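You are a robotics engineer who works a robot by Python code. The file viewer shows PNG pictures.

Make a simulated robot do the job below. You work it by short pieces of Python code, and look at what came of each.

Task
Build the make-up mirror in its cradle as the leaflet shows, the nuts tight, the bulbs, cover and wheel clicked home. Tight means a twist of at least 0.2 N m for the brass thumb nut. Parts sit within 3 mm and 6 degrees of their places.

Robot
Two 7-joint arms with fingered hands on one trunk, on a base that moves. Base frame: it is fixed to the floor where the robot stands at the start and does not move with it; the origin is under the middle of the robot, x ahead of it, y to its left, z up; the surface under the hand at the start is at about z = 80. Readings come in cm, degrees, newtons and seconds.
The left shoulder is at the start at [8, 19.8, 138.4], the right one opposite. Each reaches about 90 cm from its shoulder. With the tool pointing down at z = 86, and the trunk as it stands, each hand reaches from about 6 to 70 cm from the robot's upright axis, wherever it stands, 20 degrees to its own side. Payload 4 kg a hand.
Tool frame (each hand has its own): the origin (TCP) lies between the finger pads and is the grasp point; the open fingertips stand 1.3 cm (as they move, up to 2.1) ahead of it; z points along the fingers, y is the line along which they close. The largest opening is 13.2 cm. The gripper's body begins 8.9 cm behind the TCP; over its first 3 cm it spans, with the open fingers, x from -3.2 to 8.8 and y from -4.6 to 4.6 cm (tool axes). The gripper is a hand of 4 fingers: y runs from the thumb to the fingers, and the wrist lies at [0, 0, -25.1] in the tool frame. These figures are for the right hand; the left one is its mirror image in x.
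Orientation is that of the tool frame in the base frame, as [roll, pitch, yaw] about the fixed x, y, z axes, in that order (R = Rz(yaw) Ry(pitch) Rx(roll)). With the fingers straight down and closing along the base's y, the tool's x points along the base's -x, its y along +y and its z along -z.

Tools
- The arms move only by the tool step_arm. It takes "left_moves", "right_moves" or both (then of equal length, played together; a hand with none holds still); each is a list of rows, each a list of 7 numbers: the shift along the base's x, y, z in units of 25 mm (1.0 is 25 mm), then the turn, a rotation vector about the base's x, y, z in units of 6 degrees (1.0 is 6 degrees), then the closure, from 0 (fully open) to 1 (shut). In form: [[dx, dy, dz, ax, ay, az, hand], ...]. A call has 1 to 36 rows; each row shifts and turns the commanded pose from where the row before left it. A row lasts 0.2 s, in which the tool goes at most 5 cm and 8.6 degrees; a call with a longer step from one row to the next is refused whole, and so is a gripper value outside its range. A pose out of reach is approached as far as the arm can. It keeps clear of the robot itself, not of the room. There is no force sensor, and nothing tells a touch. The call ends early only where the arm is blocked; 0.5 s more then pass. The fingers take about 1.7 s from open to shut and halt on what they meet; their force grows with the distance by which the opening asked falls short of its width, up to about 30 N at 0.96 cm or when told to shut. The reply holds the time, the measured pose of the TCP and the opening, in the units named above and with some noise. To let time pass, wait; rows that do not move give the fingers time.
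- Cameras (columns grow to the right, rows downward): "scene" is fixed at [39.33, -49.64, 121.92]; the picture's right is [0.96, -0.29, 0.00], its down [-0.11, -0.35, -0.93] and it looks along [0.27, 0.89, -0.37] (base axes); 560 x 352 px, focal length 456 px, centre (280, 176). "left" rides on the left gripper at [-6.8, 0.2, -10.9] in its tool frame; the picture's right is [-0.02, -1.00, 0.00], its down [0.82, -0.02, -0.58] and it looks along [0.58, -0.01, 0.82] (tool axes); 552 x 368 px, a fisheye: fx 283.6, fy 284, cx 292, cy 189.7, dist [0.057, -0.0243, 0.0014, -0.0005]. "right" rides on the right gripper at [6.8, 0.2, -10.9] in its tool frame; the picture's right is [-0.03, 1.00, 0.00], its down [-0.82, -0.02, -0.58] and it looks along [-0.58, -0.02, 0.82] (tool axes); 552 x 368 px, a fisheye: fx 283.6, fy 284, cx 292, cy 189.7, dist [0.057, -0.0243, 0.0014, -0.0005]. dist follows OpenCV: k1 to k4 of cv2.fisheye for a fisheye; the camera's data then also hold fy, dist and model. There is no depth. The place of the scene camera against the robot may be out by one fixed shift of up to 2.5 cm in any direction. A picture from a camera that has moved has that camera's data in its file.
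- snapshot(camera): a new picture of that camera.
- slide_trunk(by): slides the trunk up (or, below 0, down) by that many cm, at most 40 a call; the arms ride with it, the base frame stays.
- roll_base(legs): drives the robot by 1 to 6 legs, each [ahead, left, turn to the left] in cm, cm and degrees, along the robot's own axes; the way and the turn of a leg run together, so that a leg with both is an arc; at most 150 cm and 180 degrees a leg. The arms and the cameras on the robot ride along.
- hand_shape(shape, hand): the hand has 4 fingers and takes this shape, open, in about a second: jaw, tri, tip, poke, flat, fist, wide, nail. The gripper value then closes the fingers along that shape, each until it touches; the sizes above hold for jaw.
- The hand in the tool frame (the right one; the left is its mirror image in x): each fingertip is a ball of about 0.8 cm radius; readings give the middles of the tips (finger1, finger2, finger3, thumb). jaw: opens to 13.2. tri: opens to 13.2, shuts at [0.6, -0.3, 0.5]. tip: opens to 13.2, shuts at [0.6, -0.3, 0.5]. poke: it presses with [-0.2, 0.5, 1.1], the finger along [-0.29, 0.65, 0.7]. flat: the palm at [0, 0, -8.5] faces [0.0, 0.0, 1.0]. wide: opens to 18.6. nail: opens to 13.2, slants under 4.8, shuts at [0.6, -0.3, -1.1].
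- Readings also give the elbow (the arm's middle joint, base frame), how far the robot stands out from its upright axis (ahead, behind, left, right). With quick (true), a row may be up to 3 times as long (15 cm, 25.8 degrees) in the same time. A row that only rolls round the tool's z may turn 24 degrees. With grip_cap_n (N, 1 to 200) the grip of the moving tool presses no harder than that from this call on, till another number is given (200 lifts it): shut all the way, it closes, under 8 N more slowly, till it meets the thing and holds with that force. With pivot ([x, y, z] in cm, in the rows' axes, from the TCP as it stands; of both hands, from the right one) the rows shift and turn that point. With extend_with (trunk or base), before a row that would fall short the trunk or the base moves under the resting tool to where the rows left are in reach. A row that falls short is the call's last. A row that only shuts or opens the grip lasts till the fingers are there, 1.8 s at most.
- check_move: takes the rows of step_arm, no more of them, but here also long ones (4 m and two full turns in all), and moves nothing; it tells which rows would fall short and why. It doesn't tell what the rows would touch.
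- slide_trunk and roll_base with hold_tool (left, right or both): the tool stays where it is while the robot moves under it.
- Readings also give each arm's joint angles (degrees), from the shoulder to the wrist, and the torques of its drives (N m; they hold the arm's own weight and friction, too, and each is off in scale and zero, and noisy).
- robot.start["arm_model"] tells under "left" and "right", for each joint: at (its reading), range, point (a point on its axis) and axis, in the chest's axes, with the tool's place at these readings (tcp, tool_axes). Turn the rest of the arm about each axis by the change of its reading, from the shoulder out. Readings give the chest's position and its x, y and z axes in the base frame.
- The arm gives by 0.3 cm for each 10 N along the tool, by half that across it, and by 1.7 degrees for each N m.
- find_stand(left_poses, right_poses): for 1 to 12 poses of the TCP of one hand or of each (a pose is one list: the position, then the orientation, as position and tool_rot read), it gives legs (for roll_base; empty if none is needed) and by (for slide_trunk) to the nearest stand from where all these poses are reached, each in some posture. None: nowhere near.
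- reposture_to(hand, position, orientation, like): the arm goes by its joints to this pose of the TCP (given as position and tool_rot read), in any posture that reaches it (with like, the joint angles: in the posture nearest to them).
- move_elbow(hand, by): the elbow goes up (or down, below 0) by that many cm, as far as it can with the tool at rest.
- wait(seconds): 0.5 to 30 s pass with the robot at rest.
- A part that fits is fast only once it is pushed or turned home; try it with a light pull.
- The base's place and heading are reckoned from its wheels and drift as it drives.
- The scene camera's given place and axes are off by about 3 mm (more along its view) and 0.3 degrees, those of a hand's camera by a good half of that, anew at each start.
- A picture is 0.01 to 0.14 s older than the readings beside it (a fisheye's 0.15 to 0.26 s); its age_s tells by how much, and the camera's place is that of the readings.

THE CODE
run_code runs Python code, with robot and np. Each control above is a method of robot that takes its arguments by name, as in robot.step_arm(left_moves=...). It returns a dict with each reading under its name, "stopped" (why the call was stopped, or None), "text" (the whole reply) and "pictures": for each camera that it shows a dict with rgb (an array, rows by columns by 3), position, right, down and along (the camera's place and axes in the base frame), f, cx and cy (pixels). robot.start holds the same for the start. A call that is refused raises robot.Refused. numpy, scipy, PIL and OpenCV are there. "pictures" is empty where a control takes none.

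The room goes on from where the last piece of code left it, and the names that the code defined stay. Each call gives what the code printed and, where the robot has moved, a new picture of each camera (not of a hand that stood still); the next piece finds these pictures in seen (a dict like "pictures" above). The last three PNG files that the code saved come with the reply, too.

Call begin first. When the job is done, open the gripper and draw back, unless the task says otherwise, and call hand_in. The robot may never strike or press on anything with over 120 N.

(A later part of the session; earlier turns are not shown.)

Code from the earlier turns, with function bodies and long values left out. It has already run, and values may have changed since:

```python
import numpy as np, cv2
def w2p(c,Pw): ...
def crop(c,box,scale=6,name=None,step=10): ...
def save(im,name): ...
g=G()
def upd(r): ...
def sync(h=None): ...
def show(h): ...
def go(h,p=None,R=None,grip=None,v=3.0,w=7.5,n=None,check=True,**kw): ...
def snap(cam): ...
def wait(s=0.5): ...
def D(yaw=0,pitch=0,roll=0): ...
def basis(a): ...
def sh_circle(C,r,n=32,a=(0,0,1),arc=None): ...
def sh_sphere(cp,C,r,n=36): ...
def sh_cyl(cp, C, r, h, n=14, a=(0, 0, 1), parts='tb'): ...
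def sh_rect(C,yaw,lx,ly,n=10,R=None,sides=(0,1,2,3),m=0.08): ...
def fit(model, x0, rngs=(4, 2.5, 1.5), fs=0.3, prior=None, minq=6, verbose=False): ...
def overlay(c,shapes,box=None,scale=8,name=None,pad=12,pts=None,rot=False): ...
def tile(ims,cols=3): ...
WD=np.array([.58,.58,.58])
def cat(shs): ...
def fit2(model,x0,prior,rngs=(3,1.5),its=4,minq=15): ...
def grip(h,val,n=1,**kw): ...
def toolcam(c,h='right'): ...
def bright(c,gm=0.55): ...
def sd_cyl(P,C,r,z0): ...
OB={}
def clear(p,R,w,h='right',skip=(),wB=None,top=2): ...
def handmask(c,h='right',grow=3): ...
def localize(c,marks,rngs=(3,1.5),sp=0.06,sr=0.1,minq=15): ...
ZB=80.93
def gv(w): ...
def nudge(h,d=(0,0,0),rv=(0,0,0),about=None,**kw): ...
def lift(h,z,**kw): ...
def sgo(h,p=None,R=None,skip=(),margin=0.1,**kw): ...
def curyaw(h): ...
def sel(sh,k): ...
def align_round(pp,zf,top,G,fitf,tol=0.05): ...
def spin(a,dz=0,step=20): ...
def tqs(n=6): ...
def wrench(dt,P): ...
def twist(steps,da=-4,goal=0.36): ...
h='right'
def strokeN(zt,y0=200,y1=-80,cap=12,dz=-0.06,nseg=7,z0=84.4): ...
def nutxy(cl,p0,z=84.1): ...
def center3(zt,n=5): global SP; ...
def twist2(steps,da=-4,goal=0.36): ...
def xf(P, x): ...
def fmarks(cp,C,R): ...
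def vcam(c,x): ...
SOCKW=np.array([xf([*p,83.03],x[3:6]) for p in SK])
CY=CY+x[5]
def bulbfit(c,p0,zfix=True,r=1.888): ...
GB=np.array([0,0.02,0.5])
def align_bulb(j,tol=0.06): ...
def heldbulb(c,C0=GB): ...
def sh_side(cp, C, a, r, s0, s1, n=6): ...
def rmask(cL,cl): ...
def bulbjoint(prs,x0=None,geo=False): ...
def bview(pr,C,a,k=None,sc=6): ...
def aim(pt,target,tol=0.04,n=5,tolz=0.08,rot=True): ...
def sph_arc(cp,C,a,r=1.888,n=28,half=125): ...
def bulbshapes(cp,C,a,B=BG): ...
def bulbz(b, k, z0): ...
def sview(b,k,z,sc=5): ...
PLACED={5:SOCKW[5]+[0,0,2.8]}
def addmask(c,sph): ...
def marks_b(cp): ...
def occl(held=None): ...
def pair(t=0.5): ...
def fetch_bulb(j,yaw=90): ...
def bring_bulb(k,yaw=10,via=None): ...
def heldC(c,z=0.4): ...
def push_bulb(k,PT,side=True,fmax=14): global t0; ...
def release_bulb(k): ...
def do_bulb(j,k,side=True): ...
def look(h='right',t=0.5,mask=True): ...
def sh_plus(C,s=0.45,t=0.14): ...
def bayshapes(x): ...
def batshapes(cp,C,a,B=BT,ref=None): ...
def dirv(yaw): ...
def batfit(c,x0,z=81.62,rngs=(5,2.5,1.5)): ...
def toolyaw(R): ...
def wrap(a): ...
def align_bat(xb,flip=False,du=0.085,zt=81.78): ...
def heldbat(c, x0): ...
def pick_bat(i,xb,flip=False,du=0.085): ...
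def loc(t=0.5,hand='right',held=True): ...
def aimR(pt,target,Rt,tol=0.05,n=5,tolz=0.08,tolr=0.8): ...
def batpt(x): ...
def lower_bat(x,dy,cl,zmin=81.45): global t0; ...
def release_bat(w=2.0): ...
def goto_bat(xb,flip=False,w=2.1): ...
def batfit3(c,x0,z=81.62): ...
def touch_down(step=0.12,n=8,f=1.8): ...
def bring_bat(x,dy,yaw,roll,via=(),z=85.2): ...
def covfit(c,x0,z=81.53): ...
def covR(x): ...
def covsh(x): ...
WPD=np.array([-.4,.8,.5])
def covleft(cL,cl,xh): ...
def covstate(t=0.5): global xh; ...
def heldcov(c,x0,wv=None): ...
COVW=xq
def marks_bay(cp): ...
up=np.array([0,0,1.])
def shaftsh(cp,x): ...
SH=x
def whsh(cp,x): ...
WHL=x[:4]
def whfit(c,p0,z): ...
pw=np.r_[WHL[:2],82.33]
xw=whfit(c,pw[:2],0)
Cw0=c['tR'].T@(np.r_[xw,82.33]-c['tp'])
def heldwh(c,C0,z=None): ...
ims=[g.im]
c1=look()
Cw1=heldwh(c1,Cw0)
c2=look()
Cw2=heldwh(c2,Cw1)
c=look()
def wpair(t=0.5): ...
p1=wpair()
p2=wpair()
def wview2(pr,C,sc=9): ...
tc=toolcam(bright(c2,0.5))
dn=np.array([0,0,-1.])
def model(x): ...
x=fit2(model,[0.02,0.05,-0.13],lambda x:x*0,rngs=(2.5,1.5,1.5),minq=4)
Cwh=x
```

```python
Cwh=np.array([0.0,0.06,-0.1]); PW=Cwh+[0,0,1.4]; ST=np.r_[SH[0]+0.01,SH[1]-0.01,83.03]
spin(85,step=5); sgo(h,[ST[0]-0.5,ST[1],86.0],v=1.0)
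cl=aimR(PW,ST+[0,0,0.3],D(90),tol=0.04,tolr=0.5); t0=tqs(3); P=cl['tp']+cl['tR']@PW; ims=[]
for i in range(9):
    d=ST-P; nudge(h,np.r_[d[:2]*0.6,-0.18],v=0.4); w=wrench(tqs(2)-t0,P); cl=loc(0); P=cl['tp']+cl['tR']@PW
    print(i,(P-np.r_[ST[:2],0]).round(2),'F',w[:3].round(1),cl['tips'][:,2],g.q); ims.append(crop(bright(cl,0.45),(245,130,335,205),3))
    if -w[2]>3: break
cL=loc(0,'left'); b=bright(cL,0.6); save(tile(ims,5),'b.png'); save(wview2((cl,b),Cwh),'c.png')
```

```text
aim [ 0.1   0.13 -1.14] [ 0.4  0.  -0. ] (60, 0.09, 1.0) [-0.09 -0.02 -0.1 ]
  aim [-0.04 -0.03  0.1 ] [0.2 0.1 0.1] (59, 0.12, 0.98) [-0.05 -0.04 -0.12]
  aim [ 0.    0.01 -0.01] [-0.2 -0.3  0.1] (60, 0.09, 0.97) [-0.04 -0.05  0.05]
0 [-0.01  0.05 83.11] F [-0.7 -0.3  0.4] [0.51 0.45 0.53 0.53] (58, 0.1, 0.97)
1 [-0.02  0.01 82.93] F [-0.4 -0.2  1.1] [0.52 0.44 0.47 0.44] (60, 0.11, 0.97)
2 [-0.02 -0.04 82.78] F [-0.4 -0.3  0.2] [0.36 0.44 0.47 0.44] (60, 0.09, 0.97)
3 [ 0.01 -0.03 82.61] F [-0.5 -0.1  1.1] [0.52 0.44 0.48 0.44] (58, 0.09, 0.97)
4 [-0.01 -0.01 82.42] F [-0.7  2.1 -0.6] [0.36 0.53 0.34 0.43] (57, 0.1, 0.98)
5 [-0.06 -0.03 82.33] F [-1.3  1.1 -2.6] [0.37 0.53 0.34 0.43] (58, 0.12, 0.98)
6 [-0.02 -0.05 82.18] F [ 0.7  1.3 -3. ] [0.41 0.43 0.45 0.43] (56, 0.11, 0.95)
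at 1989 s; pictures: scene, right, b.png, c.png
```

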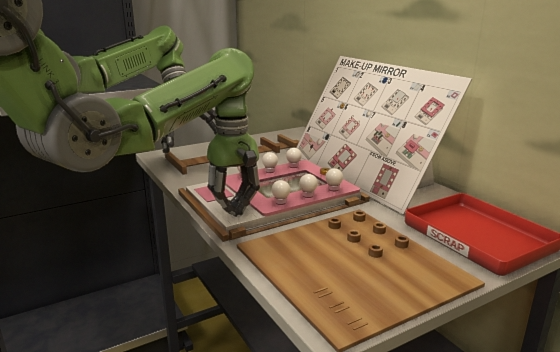

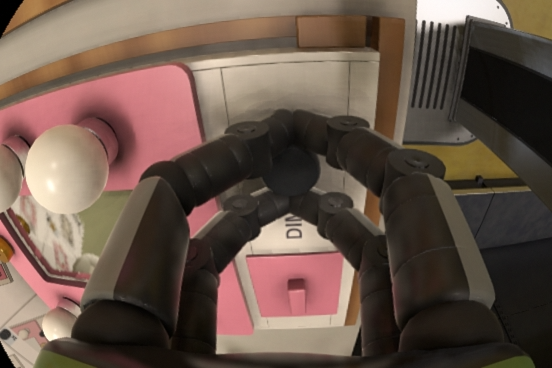

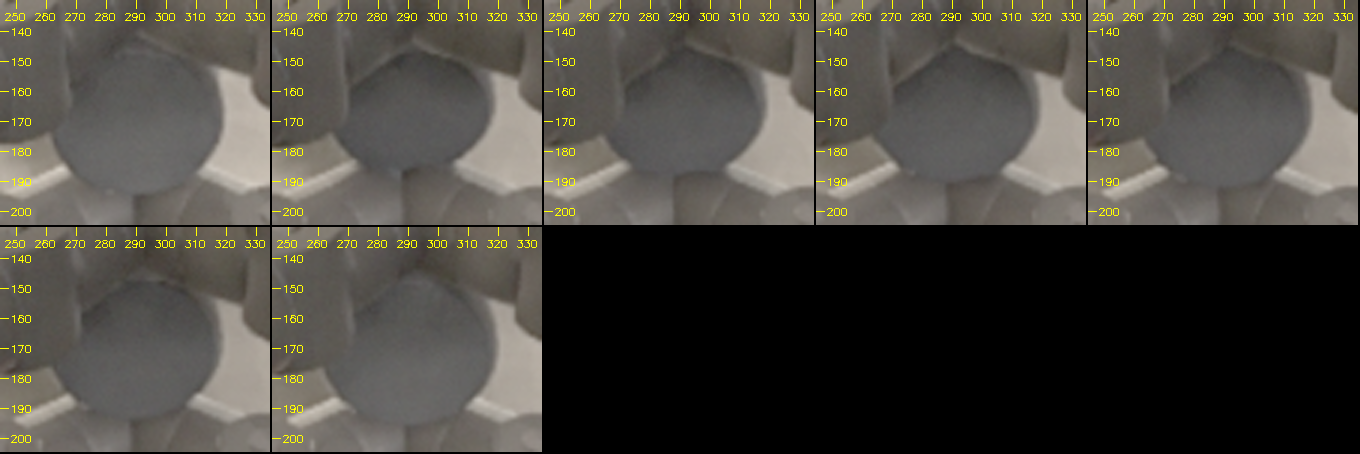

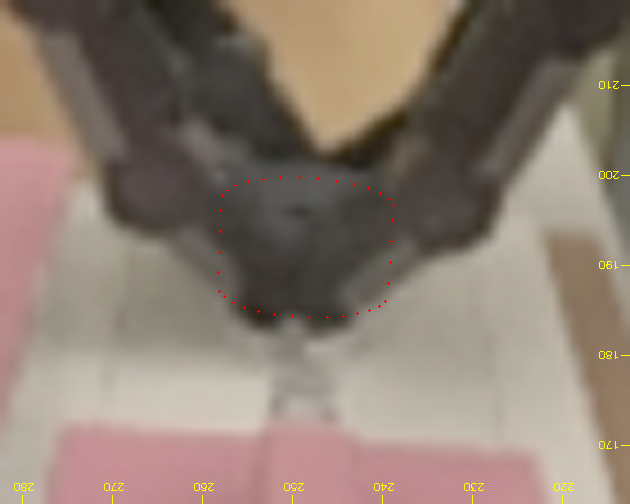

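```python
nudge(h,[0,0,0.2],v=0.4); grip(h,gv(3.4)); wait(0.5); nudge(h,[0,0,2.5],v=0.8); g.extra=[]
def whsh2(cp,x): return cat([sh_cyl(cp,x,1.34,1.4,20),sh_side(cp,x-[0,0,1.4],up,1.34,0.15,1.25,4)])
def whstate():
    cl=loc(); cL=loc(0,'left'); cL['mask']=cL['mask']|rmask(cL,cl)
    x=fit(lambda x:[(c,whsh2(c['position'],x),WD) for c in (cl,cL)],np.r_[ST[:2],83.75],rngs=(4,2,1.5),minq=6); print('wheel',(x-np.r_[ST[:2],0]).round(2),g.q)
    u=w2p(cL,x-[0,0,.7]); return x,[overlay(bright(cl,0.6),[whsh2(cl['position'],x)],scale=6),overlay(bright(cL,0.7),[whsh2(cL['position'],x)],(u[0]-22,u[1]-18,u[0]+22,u[1]+18),12)[::-1,::-1].copy()]
xw,ims=whstate(); save(tile(ims,2),'a.png')
OB['wheelp']=(sd_cyl,xw,1.34,80)
```

```text
wheel [ 0.   -0.06 83.67] (96, 0.14, 0.88)
at 1993 s; pictures: scene, right, a.png
```

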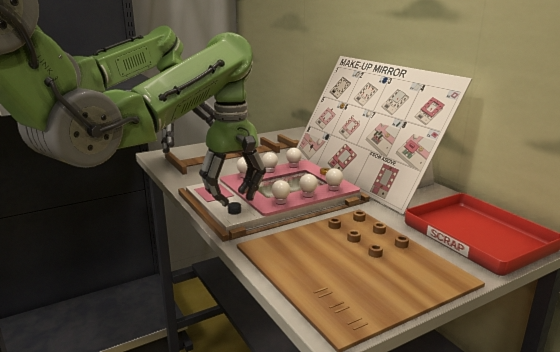

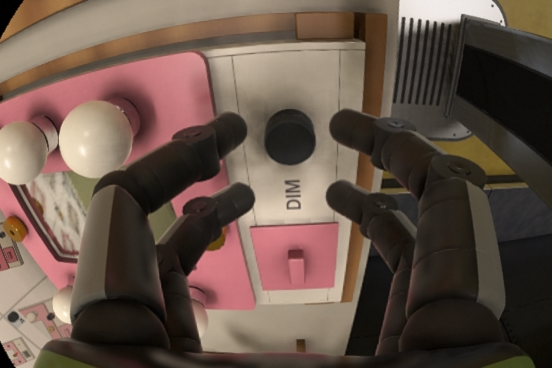

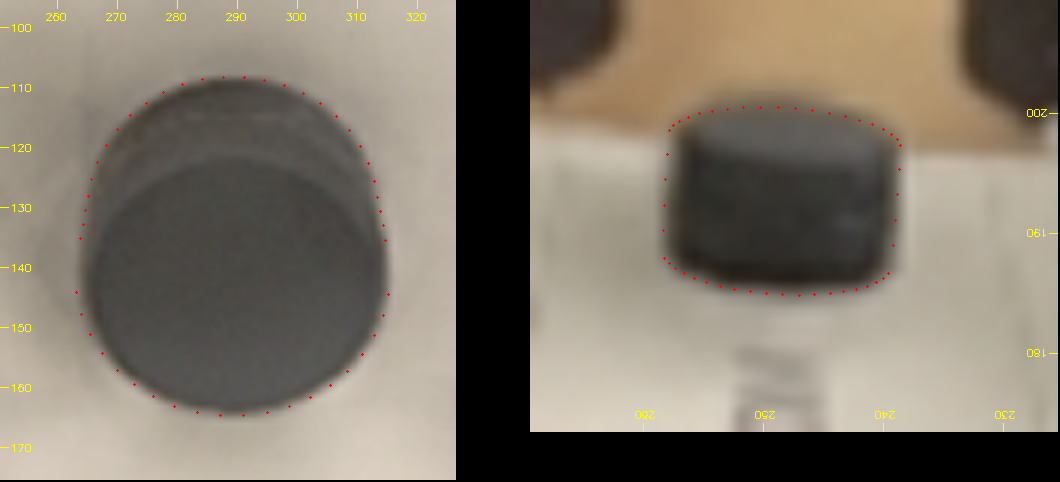

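```python
grip(h,1.0,grip_cap_n=8); wait(0.5); tp_=np.array(g.st['right_fingertips']); GP=(tp_[0]+tp_[3])/2; print(tp_)
R=D(90,-5); Tw=np.r_[xw[:2],xw[2]+0.8+0.35]; sgo(h,Tw+[0,0,0.6]-R@GP,R,v=1,w=4)
cl=aimR(GP,Tw,R,tol=0.08,n=3); t0=tqs(3); P=cl['tp']+cl['tR']@GP
for i in range(10):
    nudge(h,[0,0,-0.2],v=0.4); w=wrench(tqs(2)-t0,P); cl=loc(0); tp_=cl['tips']; P=cl['tp']+cl['tR']@((tp_[0]+tp_[3])/2); print(i,(P-np.r_[xw[:2],0.8]).round(2),'F',w[:3].round(1),tp_[[0,3],1:].ravel())
    if -w[2]>18: break
nudge(h,[0,0,2.5],v=0.6); grip(h,gv(3.5)); wait(0.5)
xw2,ims=whstate(); save(tile(ims,2),'b.png')
```

```text
[[ 1.85  0.76  0.48]
 [-1.79  0.36  0.45]
 [-1.85 -0.66  0.51]
 [ 1.79 -0.42  0.52]]
  aim [-0.4  -0.   -0.41] [ 0.6 -0.  -0. ] (59, 0.1, 0.95) [-0.    0.06  0.05]
  aim [-0.04  0.01  0.05] [ 0.2  0.1 -0.1] (57, 0.13, 0.91) [-0.05 -0.   -0.06]
0 [ 0.03  0.   83.9 ] F [ 0.2  0.7 -4.7] [ 0.76  0.48 -0.42  0.52]
1 [ 0.03 -0.04 83.94] F [  0.9   1.9 -10.5] [ 0.76  0.48 -0.4   0.42]
2 [ 0.05 -0.03 83.88] F [  0.7   0.6 -11.9] [ 0.76  0.48 -0.43  0.51]
3 [ 0.1  -0.02 83.93] F [  1.6   1.9 -16.9] [ 0.71  0.41 -0.4   0.42]
4 [ 0.03 -0.02 83.96] F [  1.8   1.9 -20.8] [ 0.71  0.41 -0.25  0.36]
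wheel [ 0.02 -0.06 83.68] (96, 0.17, 0.85)
at 2009 s; pictures: scene, right, b.png
```

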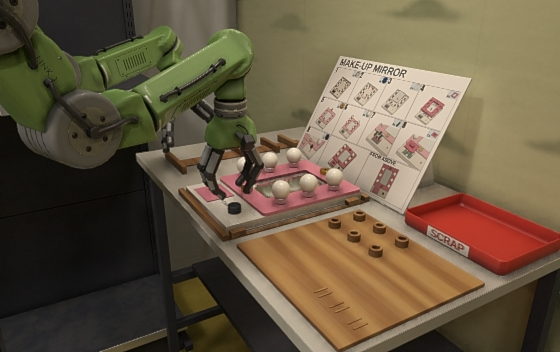

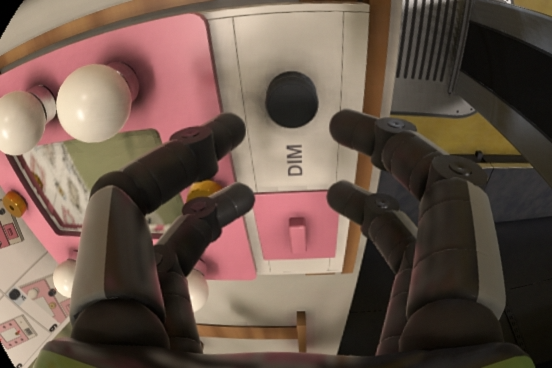

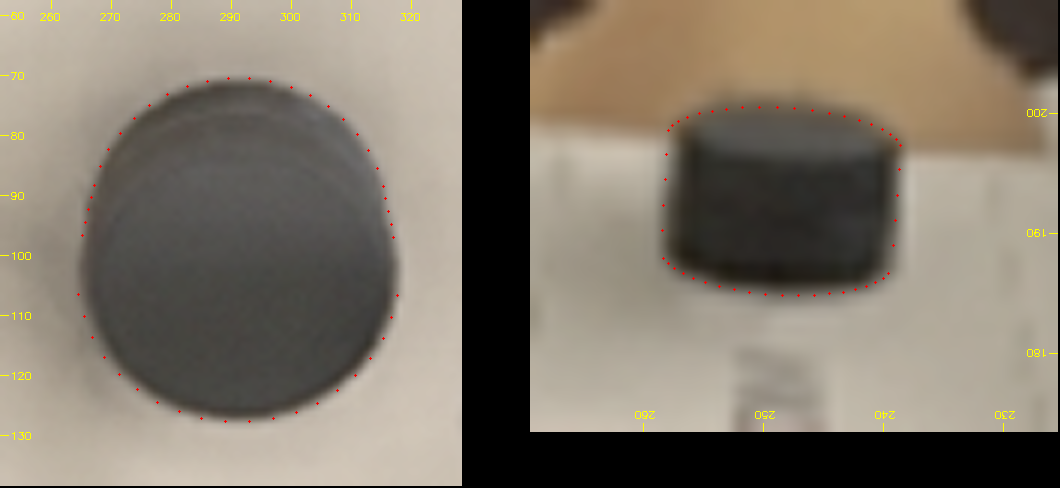

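```python
GW=np.array([1.85,0.05,0.5]); Tw=np.r_[xw2[:2],83.2]
print(clear(Tw-R@GW,R,3.5,skip=('deck','shaft'),top=4))
cl=aimR(GW,Tw+[0,0,1.5],R,tol=0.1,n=2,tolz=0.2); cl=aimR(GW,Tw,R,tol=0.05,n=4); t0=tqs(3)
grip(h,1.0,grip_cap_n=9); wait(1.0); cl=loc(0); print(cl['tips']); ims=[crop(bright(cl,0.5),(235,85,345,175),4)]
ok=cl['tips'][0,1]-cl['tips'][3,1]>2.8
for i in range(7 if ok else 0):
    w=wrench(tqs(2)-t0,Tw); cl=loc(0); P=cl['tp']+cl['tR']@GW; print(i,(P-np.r_[Tw[:2],0]).round(2),'F',w[:3].round(1),cl['tips'][[0,3],1:].ravel())
    if w[2]>3.2 or P[2]>83.7: break
    nudge(h,[0,0,0.1],v=0.4)
ims.append(crop(bright(cl,0.5),(235,85,345,175),4)); cL=loc(0,'left'); u=w2p(cL,xw2-[0,0,.7])
ims.append(overlay(bright(cL,0.7),[whsh2(cL['position'],xw2)],(u[0]-25,u[1]-18,u[0]+25,u[1]+18),10)[::-1,::-1].copy()); save(tile(ims,3),'c.png')
```

```text
[(0.35, 'wheelp'), (0.66, 'framep'), (1.41, 'nutN'), (2.24, 'pb0')]
  aim [-0.12  0.05 -1.45] [ 0.1  0.2 -0. ] (62, 0.08, 0.95) [-0.    0.03  0.02]
  aim [0.02 0.02 0.02] [ 0.1  0.2 -0. ] (63, 0.09, 0.94) [ 0.01 -0.11 -0.03]
  aim [ 0.02  0.02 -1.48] [ 0.1  0.2 -0. ] (62, 0.1, 0.95) [ 0.01 -0.12 -0.03]
  aim [-0.05 -0.08 -0.1 ] [-0.  -0.3  0. ] (57, 0.11, 0.95) [-0.01 -0.03 -0.09]
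  aim [0.06 0.   0.06] [-0.1 -0.3  0. ] (63, 0.11, 0.9) [-0.    0.05 -0.08]
  aim [-0.    0.05  0.02] [-0.3  0.3 -0.1] (57, 0.14, 0.96) [-0.05  0.   -0.03]
  aim [-0.07  0.02 -0.02] [ 0.3  0.  -0. ] (61, 0.11, 0.93) [ 0.02 -0.02 -0.01]
[[ 1.78  2.05  0.48]
 [-1.83  0.55  0.59]
 [-1.81 -0.56  0.49]
 [ 1.79 -1.99  0.6 ]]
0 [ 0.03 -0.01 83.2 ] F [1.  0.2 0.5] [ 2.05  0.48 -1.83  0.47]
1 [ 0.05 -0.04 83.27] F [ 1.4 -1.   3. ] [ 2.05  0.48 -1.83  0.47]
2 [ 0.07 -0.05 83.29] F [ 1.7 -1.   3.3] [ 2.05  0.48 -1.83  0.47]
at 2024 s; pictures: scene, right, c.png
```

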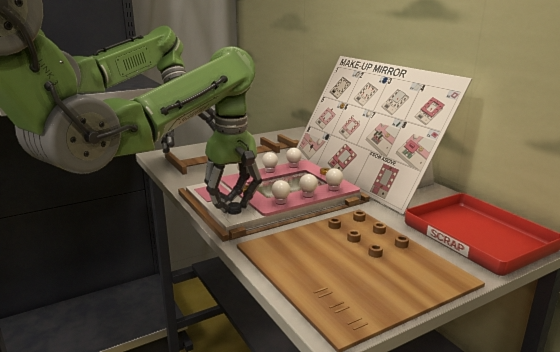

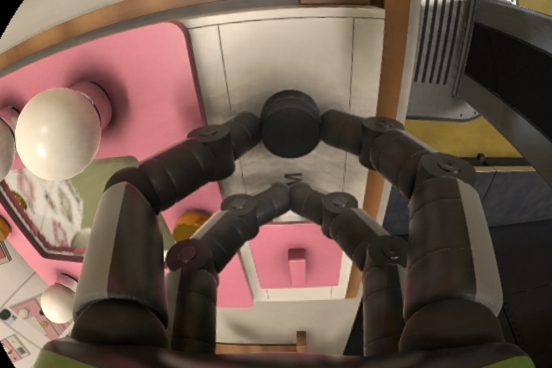

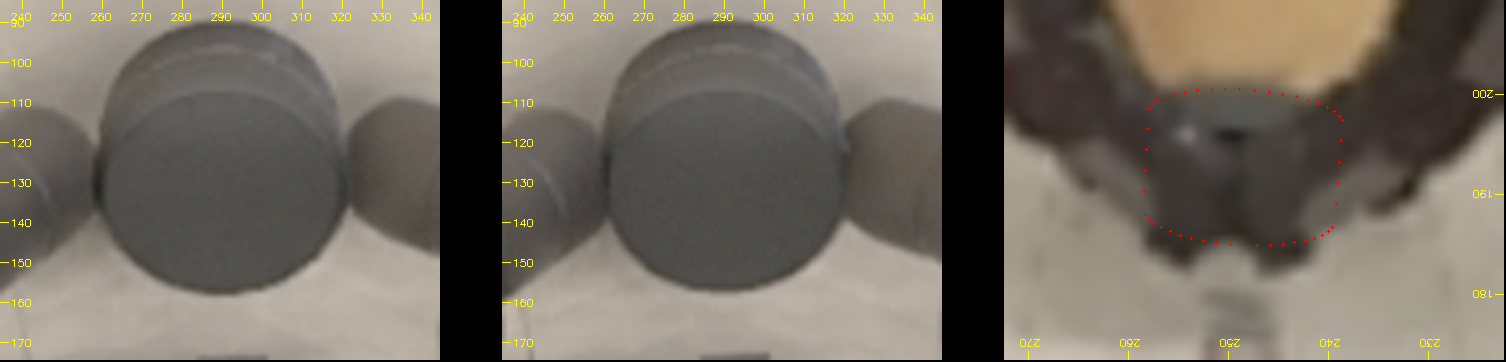

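```python
nudge(h,[0,0,0.12],v=0.4); w=wrench(tqs(3)-t0,Tw); cl=loc(0); P=cl['tp']+cl['tR']@GW; print((P-np.r_[Tw[:2],0]).round(2),'F',w[:3].round(1),cl['tips'][[0,3],1:].ravel())
cL=loc(0,'left'); ims=[crop(bright(cl,0.5),(235,85,345,175),4),overlay(bright(cL,0.7),[whsh2(cL['position'],xw2)],(u[0]-25,u[1]-18,u[0]+25,u[1]+18),10)[::-1,::-1].copy()]
nudge(h,[0,0,-0.25],v=0.4); grip(h,gv(3.6)); wait(0.5); nudge(h,[0,0,2.8],v=0.8)
xw3,im2=whstate(); save(tile(ims+im2,4),'a.png')
```

```text
[ 0.01 -0.04 83.54] F [ 0.2 -0.4  1.1] [ 1.59  0.39 -1.6   0.38]
wheel [ 0.02 -0.07 83.63] (96, 0.15, 0.86)
at 2030 s; pictures: scene, right
```

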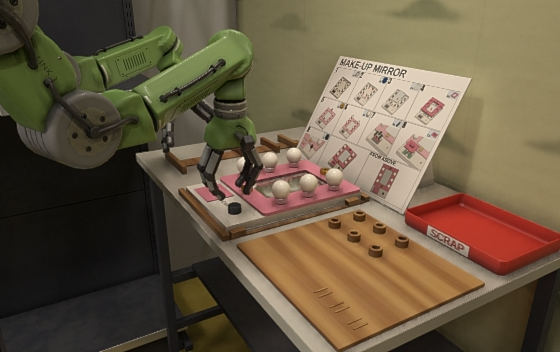

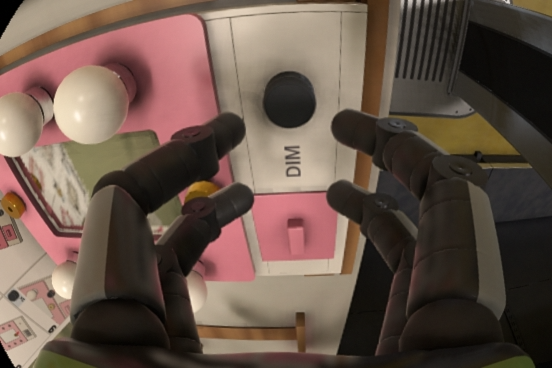

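```python
save(tile(ims,2),'b.png')
x=fit(lambda x:[(cl,whsh2(cl['position'],np.r_[xw2[:2],x[0]]),WD)],[83.7],rngs=(5,2,1.5),minq=6); print(x,g.q)
cL2=dict(cL); cL2['mask']=None; v=cL['position']-xw2; az=np.degrees(np.arctan2(v[1],v[0]))
x=fit(lambda x:[(cL2,sh_circle(np.r_[xw2[:2],x[0]],1.32,8,(0,0,1),(az+150,az+210)),WD)],[83.7],rngs=(4,2,1.5),minq=6); print(x,g.q)
```

```text
[83.9] (30, 0.28, 0.9)
[84.07] (8, 0.08, 0.88)
at 2030 s; pictures: b.png
```

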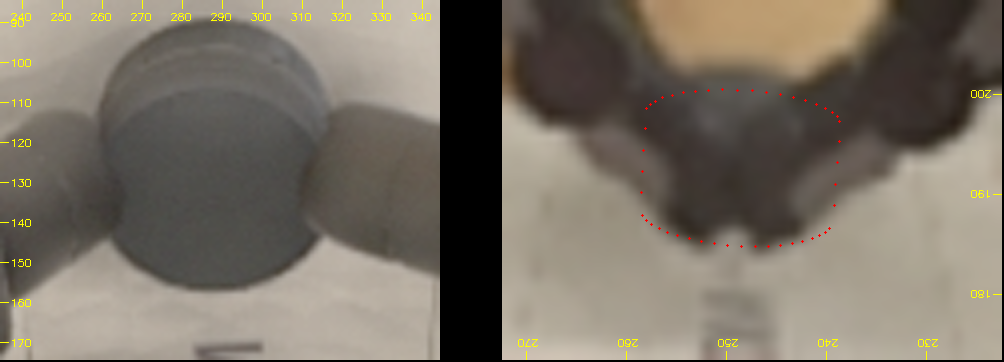

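```python
def wtopL():
    cL=loc(0,'left'); cL['mask']=None; v=cL['position']-xw2; az=np.degrees(np.arctan2(v[1],v[0]))
    x=fit(lambda x:[(cL,sh_circle(np.r_[xw2[:2],x[0]],1.32,8,(0,0,1),(az+155,az+205)),WD)],[83.8],rngs=(5,2,1.5),minq=6); return round(x[0],2)
def light_pull(cap=2,steps=4,st=0.1):
    global t0
    cl=aimR(GW,Tw+[0,0,1.5],R,tol=0.15,n=1,tolz=0.3); cl=aimR(GW,Tw,R,tol=0.05,n=4); t0=tqs(3); print('top before',wtopL())
    grip(h,1.0,grip_cap_n=cap); wait(1.0); grip(h,1.0,grip_cap_n=cap); wait(1.0); z0=g.cmd[h][0][2]
    for i in range(steps+1):
        if i: nudge(h,[0,0,st],v=0.4)
        w=wrench(tqs(3)-t0,Tw); cl=loc(0); P=cl['tp']+cl['tR']@GW; print(i,'cmd',round(g.cmd[h][0][2]-z0,2),(P-np.r_[Tw[:2],83.2]).round(2),'F',w[:3].round(1),cl['tips'][[0,3],1:].ravel(),'top',wtopL())
    nudge(h,[0,0,-steps*st],v=0.4); grip(h,gv(3.6)); wait(0.5); nudge(h,[0,0,2.0],v=0.8); print('top after',wtopL())
light_pull()
```

```text
aim [-0.02  0.05 -1.39] [ 0.3 -0.1 -0. ] (67, 0.11, 0.88) [ 0.01  0.04 -0.03]
  aim [ 0.07 -0.07 -0.11] [-0.2  0.1  0. ] (61, 0.08, 0.97) [-0.06  0.06  0.01]
  aim [ 0.07 -0.07 -1.61] [-0.2  0.1  0. ] (61, 0.09, 0.93) [-0.06  0.06  0.02]
  aim [-0.03  0.05  0.02] [-0.2  0.1  0. ] (58, 0.12, 0.93) [-0.02 -0.02 -0.03]
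  aim [-0.01  0.07 -0.01] [ 0.2 -0.2  0. ] (60, 0.12, 0.93) [-0.03 -0.07 -0.04]
  aim [ 0.03 -0.02  0.1 ] [-0.1 -0.   0.1] (59, 0.1, 0.93) [ 0.03  0.02 -0.06]
  aim [-0.05 -0.04 -0.01] [0.1 0.4 0.1] (60, 0.11, 0.95) [ 0.03 -0.04 -0.01]
top before 83.76
0 cmd 0.0 [0.06 0.04 0.02] F [-0.1 -0.1 -0. ] [ 2.01  0.48 -1.93  0.55] top 83.82
1 cmd 0.1 [ 0.1  -0.01  0.18] F [-0.3 -0.7  1.5] [ 2.01  0.48 -1.93  0.55] top 83.9
2 cmd 0.2 [0.06 0.   0.23] F [-0.4 -0.4  0.2] [ 2.01  0.48 -1.93  0.55] top 83.97
3 cmd 0.3 [0.14 0.05 0.36] F [ 0.3 -0.3  0.7] [ 2.01  0.48 -1.77  0.51] top 84.12
4 cmd 0.4 [0.12 0.03 0.47] F [ 0.3 -0.   0.6] [ 2.05  0.47 -1.77  0.51] top 84.12
top after 83.76
at 2055 s; pictures: scene, right
```

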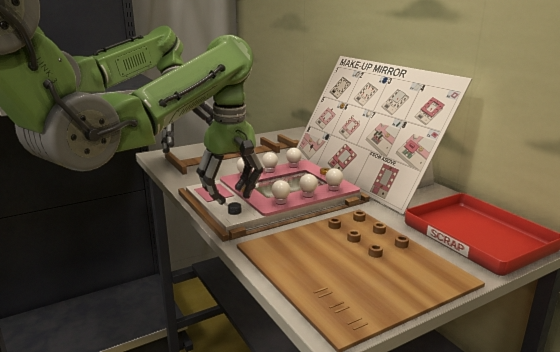

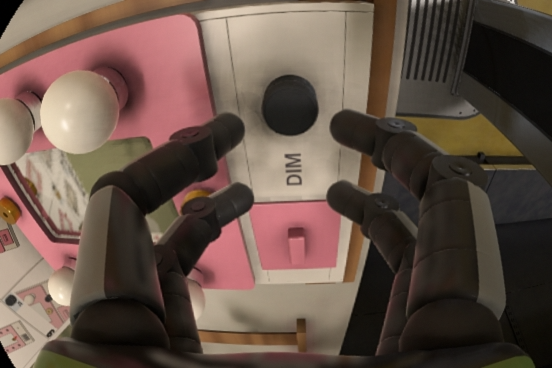

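```python
def press_top(xy,ztop,R,fmax=24):
    global t0
    grip(h,1.0,grip_cap_n=8); wait(1.0); tp_=np.array(g.st['right_fingertips']); GP=(tp_[0]+tp_[3])/2
    T=np.r_[xy,ztop+0.8+0.55]; cl=aimR(GP,T,R,tol=0.08,n=3); t0=tqs(3); P=cl['tp']+cl['tR']@GP
    for i in range(12):
        nudge(h,[0,0,-0.2],v=0.4); w=wrench(tqs(2)-t0,P); cl=loc(0); tp_=cl['tips']; P=cl['tp']+cl['tR']@((tp_[0]+tp_[3])/2); print(i,(P-np.r_[xy,0.8]).round(2),'F',w[:3].round(1),'top',wtopL())
        if -w[2]>fmax: break
    nudge(h,[0,0,2.2],v=0.6); grip(h,gv(3.6)); wait(0.5)
press_top(xw2[:2],83.68,R); print('top',wtopL())
light_pull(steps=3)
```

```text
aim [-0.04 -0.09 -0.14] [0.2 0.4 0. ] (60, 0.1, 0.92) [-0.04 -0.02 -0.01]
  aim [-0.02  0.03 -0.11] [-0.  -0.2  0. ] (61, 0.08, 0.93) [-0.06  0.02 -0.1 ]
  aim [0.04 0.02 0.06] [-0.  -0.1  0. ] (60, 0.1, 0.95) [-0.    0.   -0.03]
0 [-0.03 -0.01 83.96] F [ 0.1  0.3 -0.4] top 83.98
1 [-0.04 -0.02 83.82] F [-0.6 -0.1 -0.5] top 83.8
2 [-0.11  0.03 83.82] F [ 1.1 -0.3 -6.5] top 83.85
3 [-0.1   0.03 83.86] F [ 1.9  0.2 -9.2] top 83.75
4 [-0.06  0.1  83.88] F [  2.7   1.2 -14. ] top 83.71
5 [-0.04  0.11 83.88] F [  3.6   2.4 -18.5] top 83.72
6 [-0.04  0.11 83.86] F [  1.7   1.9 -21.4] top 83.75
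7 [-0.01  0.12 83.83] F [  2.3   3.  -27.4] top 83.66
top 83.81
  aim [-0.06  0.1  -0.95] [-0.1 -0.2 -0. ] (62, 0.09, 0.95) [-0.12 -0.    0.03]
  aim [ 0.04 -0.05  0.  ] [ 0.1  0.2 -0. ] (60, 0.11, 0.95) [-0.05  0.04 -0.05]
  aim [ 0.05 -0.05 -1.5 ] [ 0.1  0.2 -0. ] (62, 0.11, 0.94) [-0.05  0.04 -0.05]
  aim [ 0.01  0.03 -0.06] [0.2 0.1 0.1] (69, 0.25, 0.71) [-0.01 -0.03 -0.02]
top before 83.82
0 cmd 0.0 [-0.06 -0.05 -0.04] F [ 0.6  0.2 -0.6] [ 2.    0.46 -2.03  0.54] top 83.82
1 cmd 0.1 [-0.06 -0.05 -0.04] F [ 0.3 -0.3  0.4] [ 2.    0.46 -2.03  0.54] top 83.82
2 cmd 0.2 [-0.02 -0.    0.1 ] F [ 1.1 -0.1  0.5] [ 2.    0.46 -2.03  0.54] top 83.81
3 cmd 0.3 [-0.07 -0.01  0.2 ] F [0.8 0.2 0.9] [ 1.97  0.59 -2.03  0.54] top 83.81
top after 83.81
at 2096 s; pictures: scene
```

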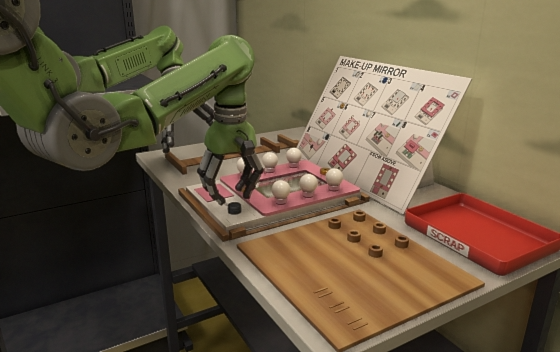

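```python
xw4,_=whstate()
lift(h,93,v=1.5); grip(h,gv(9))
go('left',[64,46,97],D(-255,25),v=1.5,w=4)
VF=[]
for p,yaw in [([68,22,98],90),([76,23,99],0),([66,23,99],0)]:
    sgo(h,p,D(yaw),v=2); VF.append(loc()); print(VF[-1]['dx'].round(2),g.q)
VF.append(loc(0,'left'))
for k in range(6):
    x=fit(lambda x:[(c,sh_sphere(c['position'],x,1.888,36),None) for c in VF],PLACED[k],rngs=(3,1.5),minq=8); print('bulb',k,(x-SOCKW[k]).round(2),g.q)
save(tile([bright(c,0.8)['rgb'] for c in VF],2),'a.png')
s0=robot.start['pictures']['scene']['rgb']; s1=snap('scene')['rgb']
save(tile([cv2.resize(np.ascontiguousarray(s[40:352,130:560]),None,fx=1.8,fy=1.8,interpolation=cv2.INTER_CUBIC) for s in (s0,s1)],2),'b.png')
```

```text
wheel [ 0.02 -0.05 83.67] (96, 0.15, 0.83)
[-0.01  0.02  0.13  0.01 -0.08  0.01] (109, 0.18, 0.96)
[ 0.03 -0.01  0.06  0.01  0.01 -0.01] (49, 0.32, 0.71)
[-0.01  0.08  0.01  0.06 -0.07  0.15] (117, 0.19, 0.79)
bulb 0 [-0.03  0.03  2.7 ] (106, 0.28, 0.75)
bulb 1 [-0.01  0.03  2.68] (131, 0.35, 0.78)
bulb 2 [-0.02  0.03  2.72] (128, 0.29, 0.84)
bulb 3 [-0.01  0.    2.68] (108, 0.19, 0.84)
bulb 4 [ 0.01 -0.    2.7 ] (114, 0.34, 0.78)
bulb 5 [-0.02  0.02  2.74] (90, 0.22, 0.83)
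at 2108 s; pictures: scene, right, left, a.png, b.png
```

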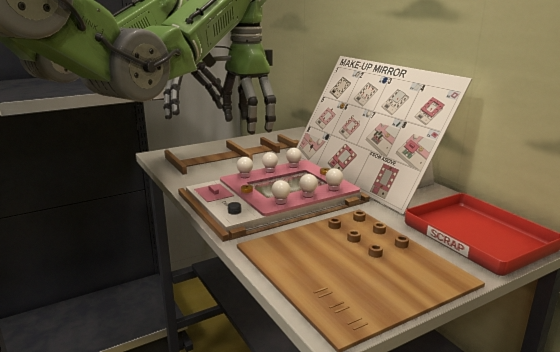

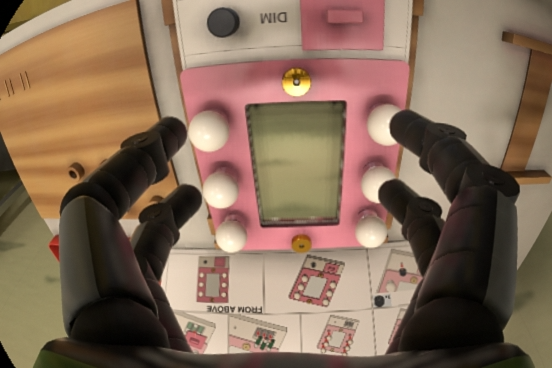

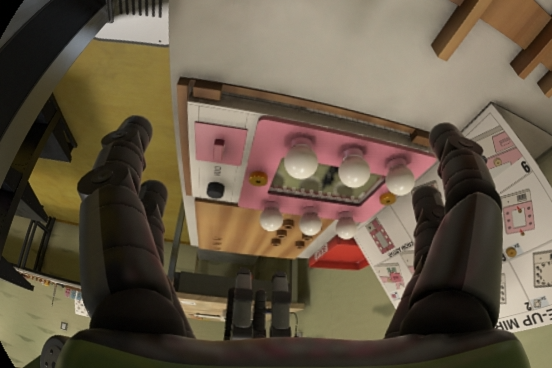

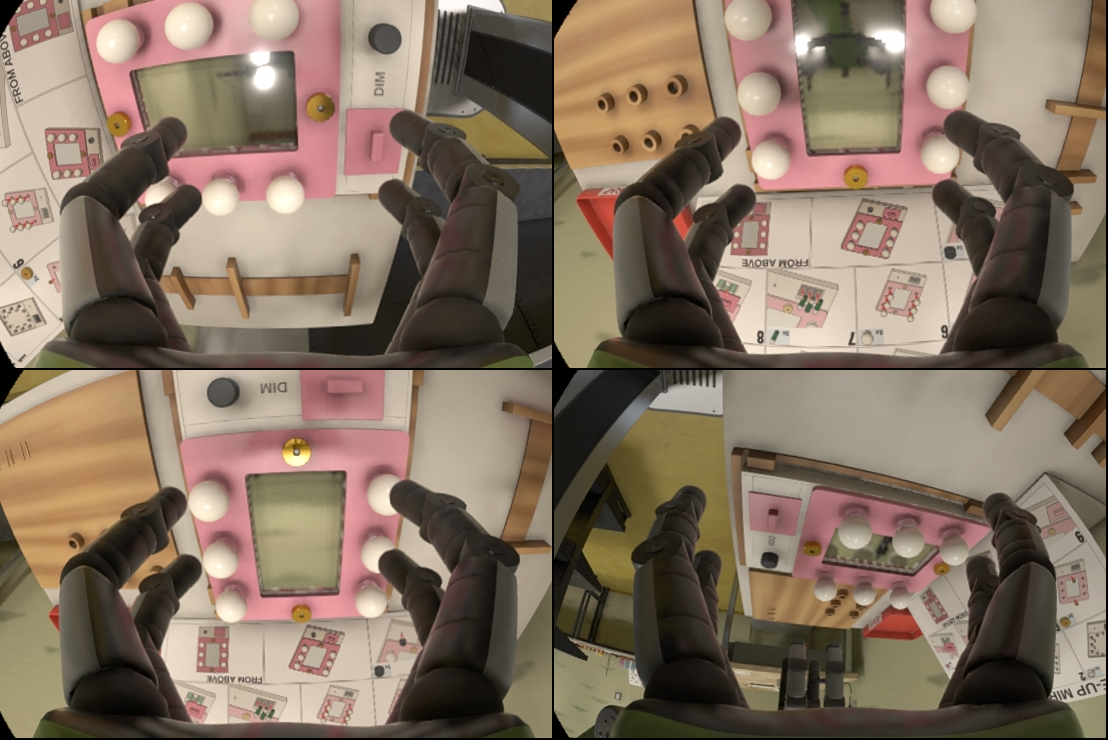

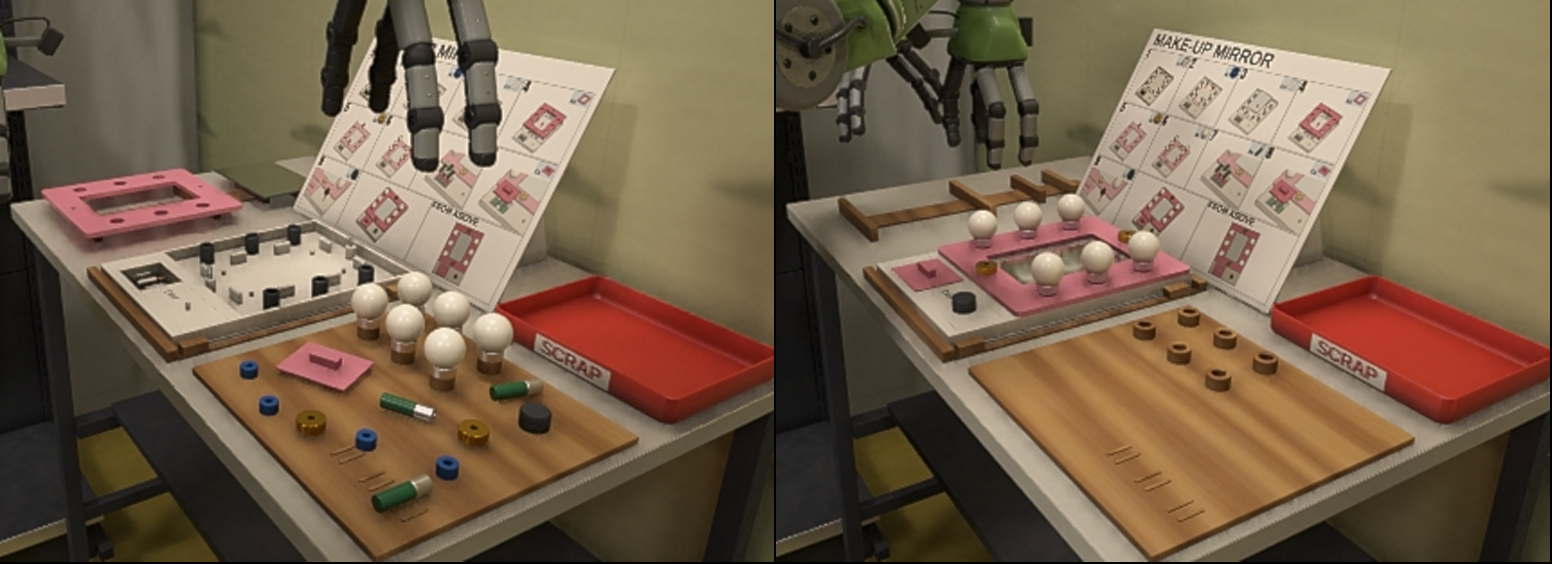

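```python
HC=np.r_[COVW[:2],83.45]
Rc=D(0,-8); lift(h,90,v=2); grip(h,gv(3.6)); sgo(h,np.r_[HC[:2],86.8]-Rc@GW,Rc,v=1.5)
print(clear(HC+[0,0,0.85]-Rc@GW,Rc,0,skip=('coverh',),top=3))
def wtopL():
    cL=loc(0,'left'); cL['mask']=cL['mask']|rmask(cL,look(t=0))
    x=fit(lambda x:[(cL,sh_rect([COVW[0],COVW[1],x[0]],COVW[2],6.19,7.58,14,sides=(1,)),WPD)],[82.3],rngs=(4,2,1.5),minq=4); return round(x[0],2)
print('cover edge',wtopL())
press_top(HC[:2],83.45,Rc,fmax=17); print('cover edge',wtopL())
R=D(90+CY,-8); Tw=np.r_[HC[:2],83.32]; grip(h,gv(2.4)); sgo(h,Tw+[0,0,2.2]-R@GW,R,v=1.2,w=6)
print(clear(Tw-R@GW,R,2.4,skip=('coverp',),top=3))
def light_pull2(cap=2,steps=3,st=0.12):
    global t0
    cl=aimR(GW,Tw+[0,0,1.3],R,tol=0.1,n=2,tolz=0.3); cl=aimR(GW,Tw,R,tol=0.08,n=3); t0=tqs(3); print('edge before',wtopL())
    grip(h,1.0,grip_cap_n=cap); wait(1.0); grip(h,1.0,grip_cap_n=cap); wait(1.0); z0=g.cmd[h][0][2]
    for i in range(steps+1):
        if i: nudge(h,[0,0,st],v=0.4)
        w=wrench(tqs(3)-t0,Tw); cl=loc(0); P=cl['tp']+cl['tR']@GW; print(i,'cmd',round(g.cmd[h][0][2]-z0,2),(P-Tw).round(2),'F',w[:3].round(1),cl['tips'][[0,3],1:].ravel(),'edge',wtopL())
    crop(bright(cl,0.6),(190,30,390,200),4,'c.png')
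    grip(h,gv(3.0)); wait(0.5); nudge(h,[0,0,2.5],v=0.8); print('edge after',wtopL())
light_pull2()
```

```text
[(1.01, 'coverp'), (1.11, 'framep'), (1.31, 'deck')]
cover edge 82.25
  aim [-0.43  0.08 -1.53] [-0.1 -0.3 -0.3] (60, 0.12, 1.0) [-0.02 -0.02  0.  ]
  aim [ 0.01 -0.16 -0.05] [ 0.1 -0.1  0.2] (62, 0.13, 0.97) [ 0.02 -0.03  0.04]
  aim [ 0.02 -0.06  0.01] [ 0.1 -0.1  0.2] (59, 0.13, 0.98) [0.02 0.01 0.05]
0 [-0.03  0.09 83.86] F [0.3 0.4 0.2] top 82.25
1 [ 0.03  0.01 83.66] F [-0.9  0.3 -2.6] top 82.25
2 [ 0.02  0.02 83.69] F [ 0.9  0.2 -8.7] top 82.28
3 [ 0.01 -0.01 83.69] F [  1.7   1.7 -13. ] top 82.29
4 [ 0.02  0.03 83.66] F [  2.7   2.5 -15.8] top 82.31
5 [ 0.01  0.06 83.64] F [  1.1   3.9 -20.1] top 82.28
cover edge 82.26
[(0.33, 'deck'), (0.51, 'coverh'), (1.19, 'framep')]
  aim [-0.23 -0.03 -0.61] [ 0.2 -0.   0.3] (61, 0.15, 0.85) [ 0.02 -0.03 -0.02]
  aim [-0.08  0.03  0.01] [ 0.4 -0.2 -0.2] (60, 0.18, 0.85) [ 0.02  0.07 -0.06]
  aim [-0.08  0.03 -1.3 ] [ 0.4 -0.2 -0.2] (61, 0.2, 0.84) [ 0.02  0.08 -0.06]
  aim [ 0.11 -0.01 -0.09] [-0.1  0.  -0.2] (53, 0.22, 0.77) [-0.01 -0.02 -0.09]
  aim [-0.04 -0.02 -0.09] [ 0.  -0.  -0.2] (56, 0.18, 0.82) [ 0.04  0.03 -0.04]
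  aim [-0.02 -0.02 -0.05] [ 0.1 -0.  -0.1] (53, 0.18, 0.79) [ 0.02  0.03 -0.06]
edge before 82.36
0 cmd 0.0 [-0.05  0.02  0.1 ] F [ 0.4 -0.9 -0.3] [ 1.32  0.52 -1.19  0.53] edge 82.31
1 cmd 0.12 [-0.05  0.02  0.11] F [-0.3 -0.6  1.7] [ 1.18  0.58 -1.19  0.53] edge 82.3
2 cmd 0.24 [-0.05  0.01  0.16] F [-1.1 -1.4  5.4] [ 1.18  0.58 -1.36  0.48] edge 82.31
3 cmd 0.36 [-0.03  0.01  0.18] F [-1.1 -0.9  6.4] [ 1.18  0.58 -1.36  0.48] edge 82.31
edge after 82.32
at 2158 s; pictures: scene, right, c.png
```

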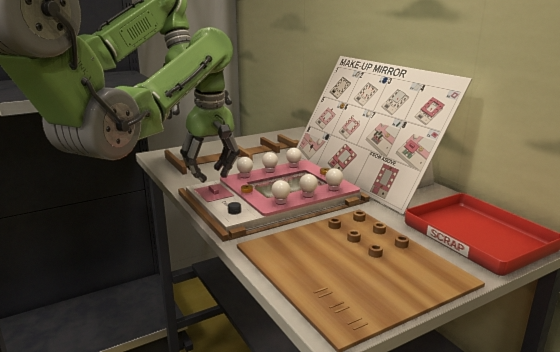

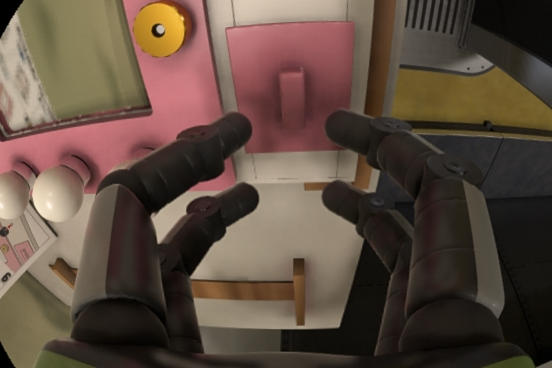

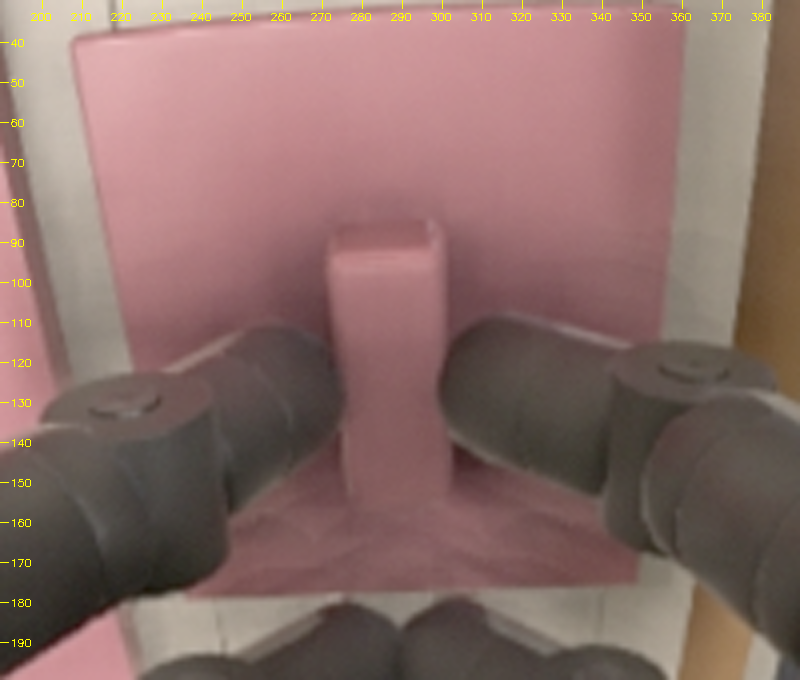

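```python
lift(h,96,v=2); grip(h,0.0)
def wtop_final():
    cL=loc(0,'left'); cl=loc(0); cL['mask']=cL['mask']|rmask(cL,cl)
    x=fit(lambda x:[(c,whsh2(c['position'],x),WD) for c in (cl,cL)],np.r_[ST[:2],83.7],rngs=(4,2,1.5),minq=6); print('wheel',(x-np.r_[ST[:2],0]).round(2),g.q)
wait(1); wtop_final()
go(h,[65,20,102],D(0),v=2)
go('left',[66,50,102],D(-230,10),v=2,w=5)
upd(robot.roll_base(legs=[[-5,0,0]])); sync(); wait(2); show('right'); show('left')
s1=snap('scene'); crop(s1,(170,130,380,250),6,'a.png')
```

```text
wheel [-0.02 -0.68 83.32] (48, 0.11, 1.0)
right t 2170.0 pos [ 60.24  20.   101.74] rv [-0.1  0.5 -0.2] w 13.1 q [-25.8, -15.5, 67.2, 66.3, 104.8, 165.1, 40.0] chest z 139.57
left t 2170.0 pos [ 61.2   50.04 102.04] rv [-11.     5.69 129.47] w 13.19 q [18.4, -22.5, 63.6, 80.7, 84.2, -163.4, -78.8] chest z 139.57
at 2170 s; pictures: scene, right, left, a.png
```

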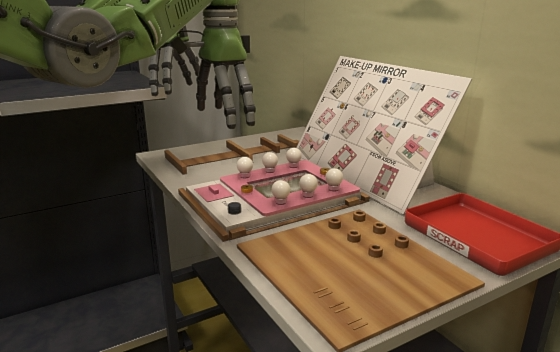

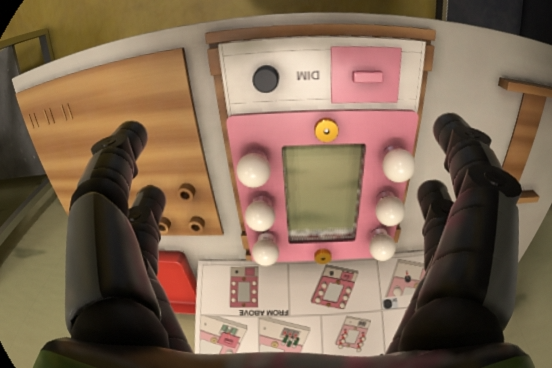

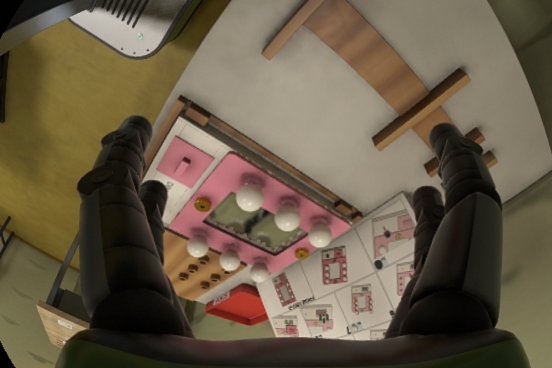

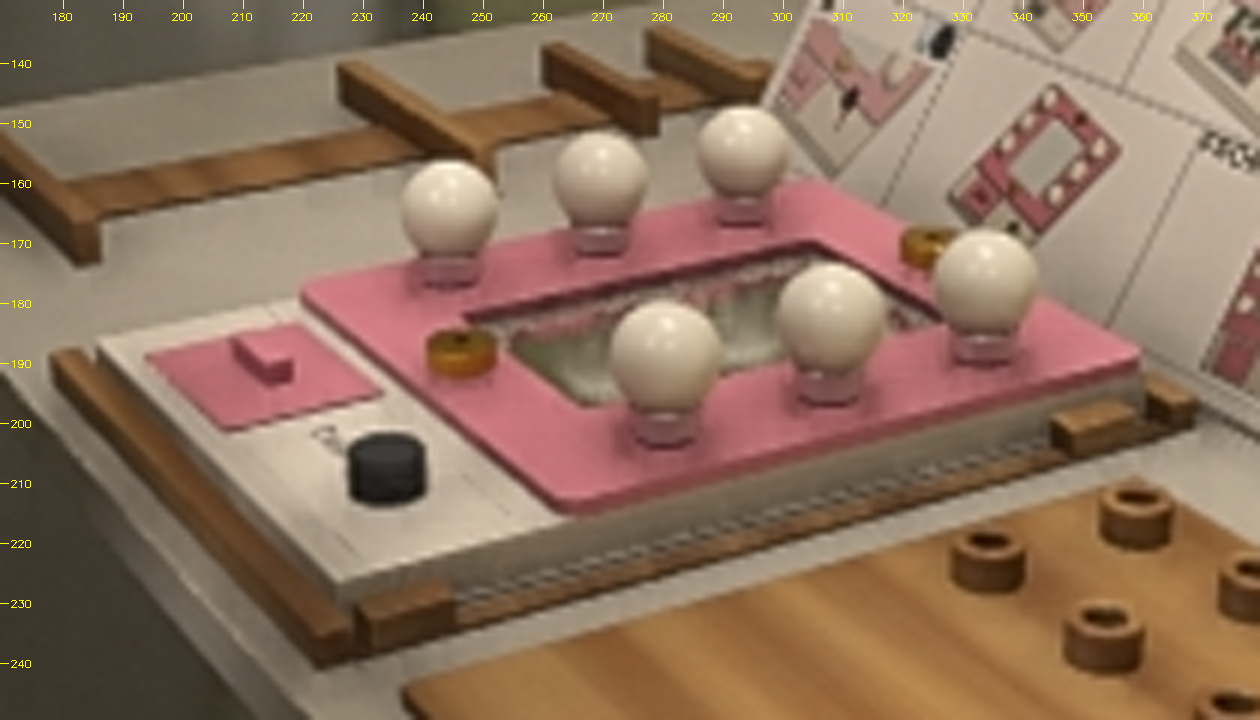

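```python
def locw(hand):
    c=look(hand,t=0.5); hm=c['mask']; addmask(c,occl(None)[:-1]); cl=localize(c,marks_bay,minq=10,rngs=(5,3,1.5),sp=0.2,sr=0.2); cl['mask']=hm; print(hand,cl['dx'].round(2),g.q); return cl
cs2=[locw('right'),locw('left')]
x=fit(lambda x:[(c,whsh2(c['position'],x),WD) for c in cs2],np.r_[ST[:2],83.7],rngs=(4,2,1.5),minq=6); print('wheel',(x-np.r_[ST[:2],0]).round(2),g.q)
save(tile([overlay(c,[whsh2(c['position'],np.r_[ST[:2],83.68])],scale=8) for c in cs2],2),'b.png')
```

```text
right [-0.09  0.04 -0.1  -0.15 -0.34  0.04] (109, 0.17, 0.94)
left [ 0.03  0.01 -0.1   0.02 -0.16 -0.05] (117, 0.12, 0.81)
wheel [ 0.11 -0.03 83.38] (48, 0.05, 1.0)
at 2171 s; pictures: scene, b.png
```

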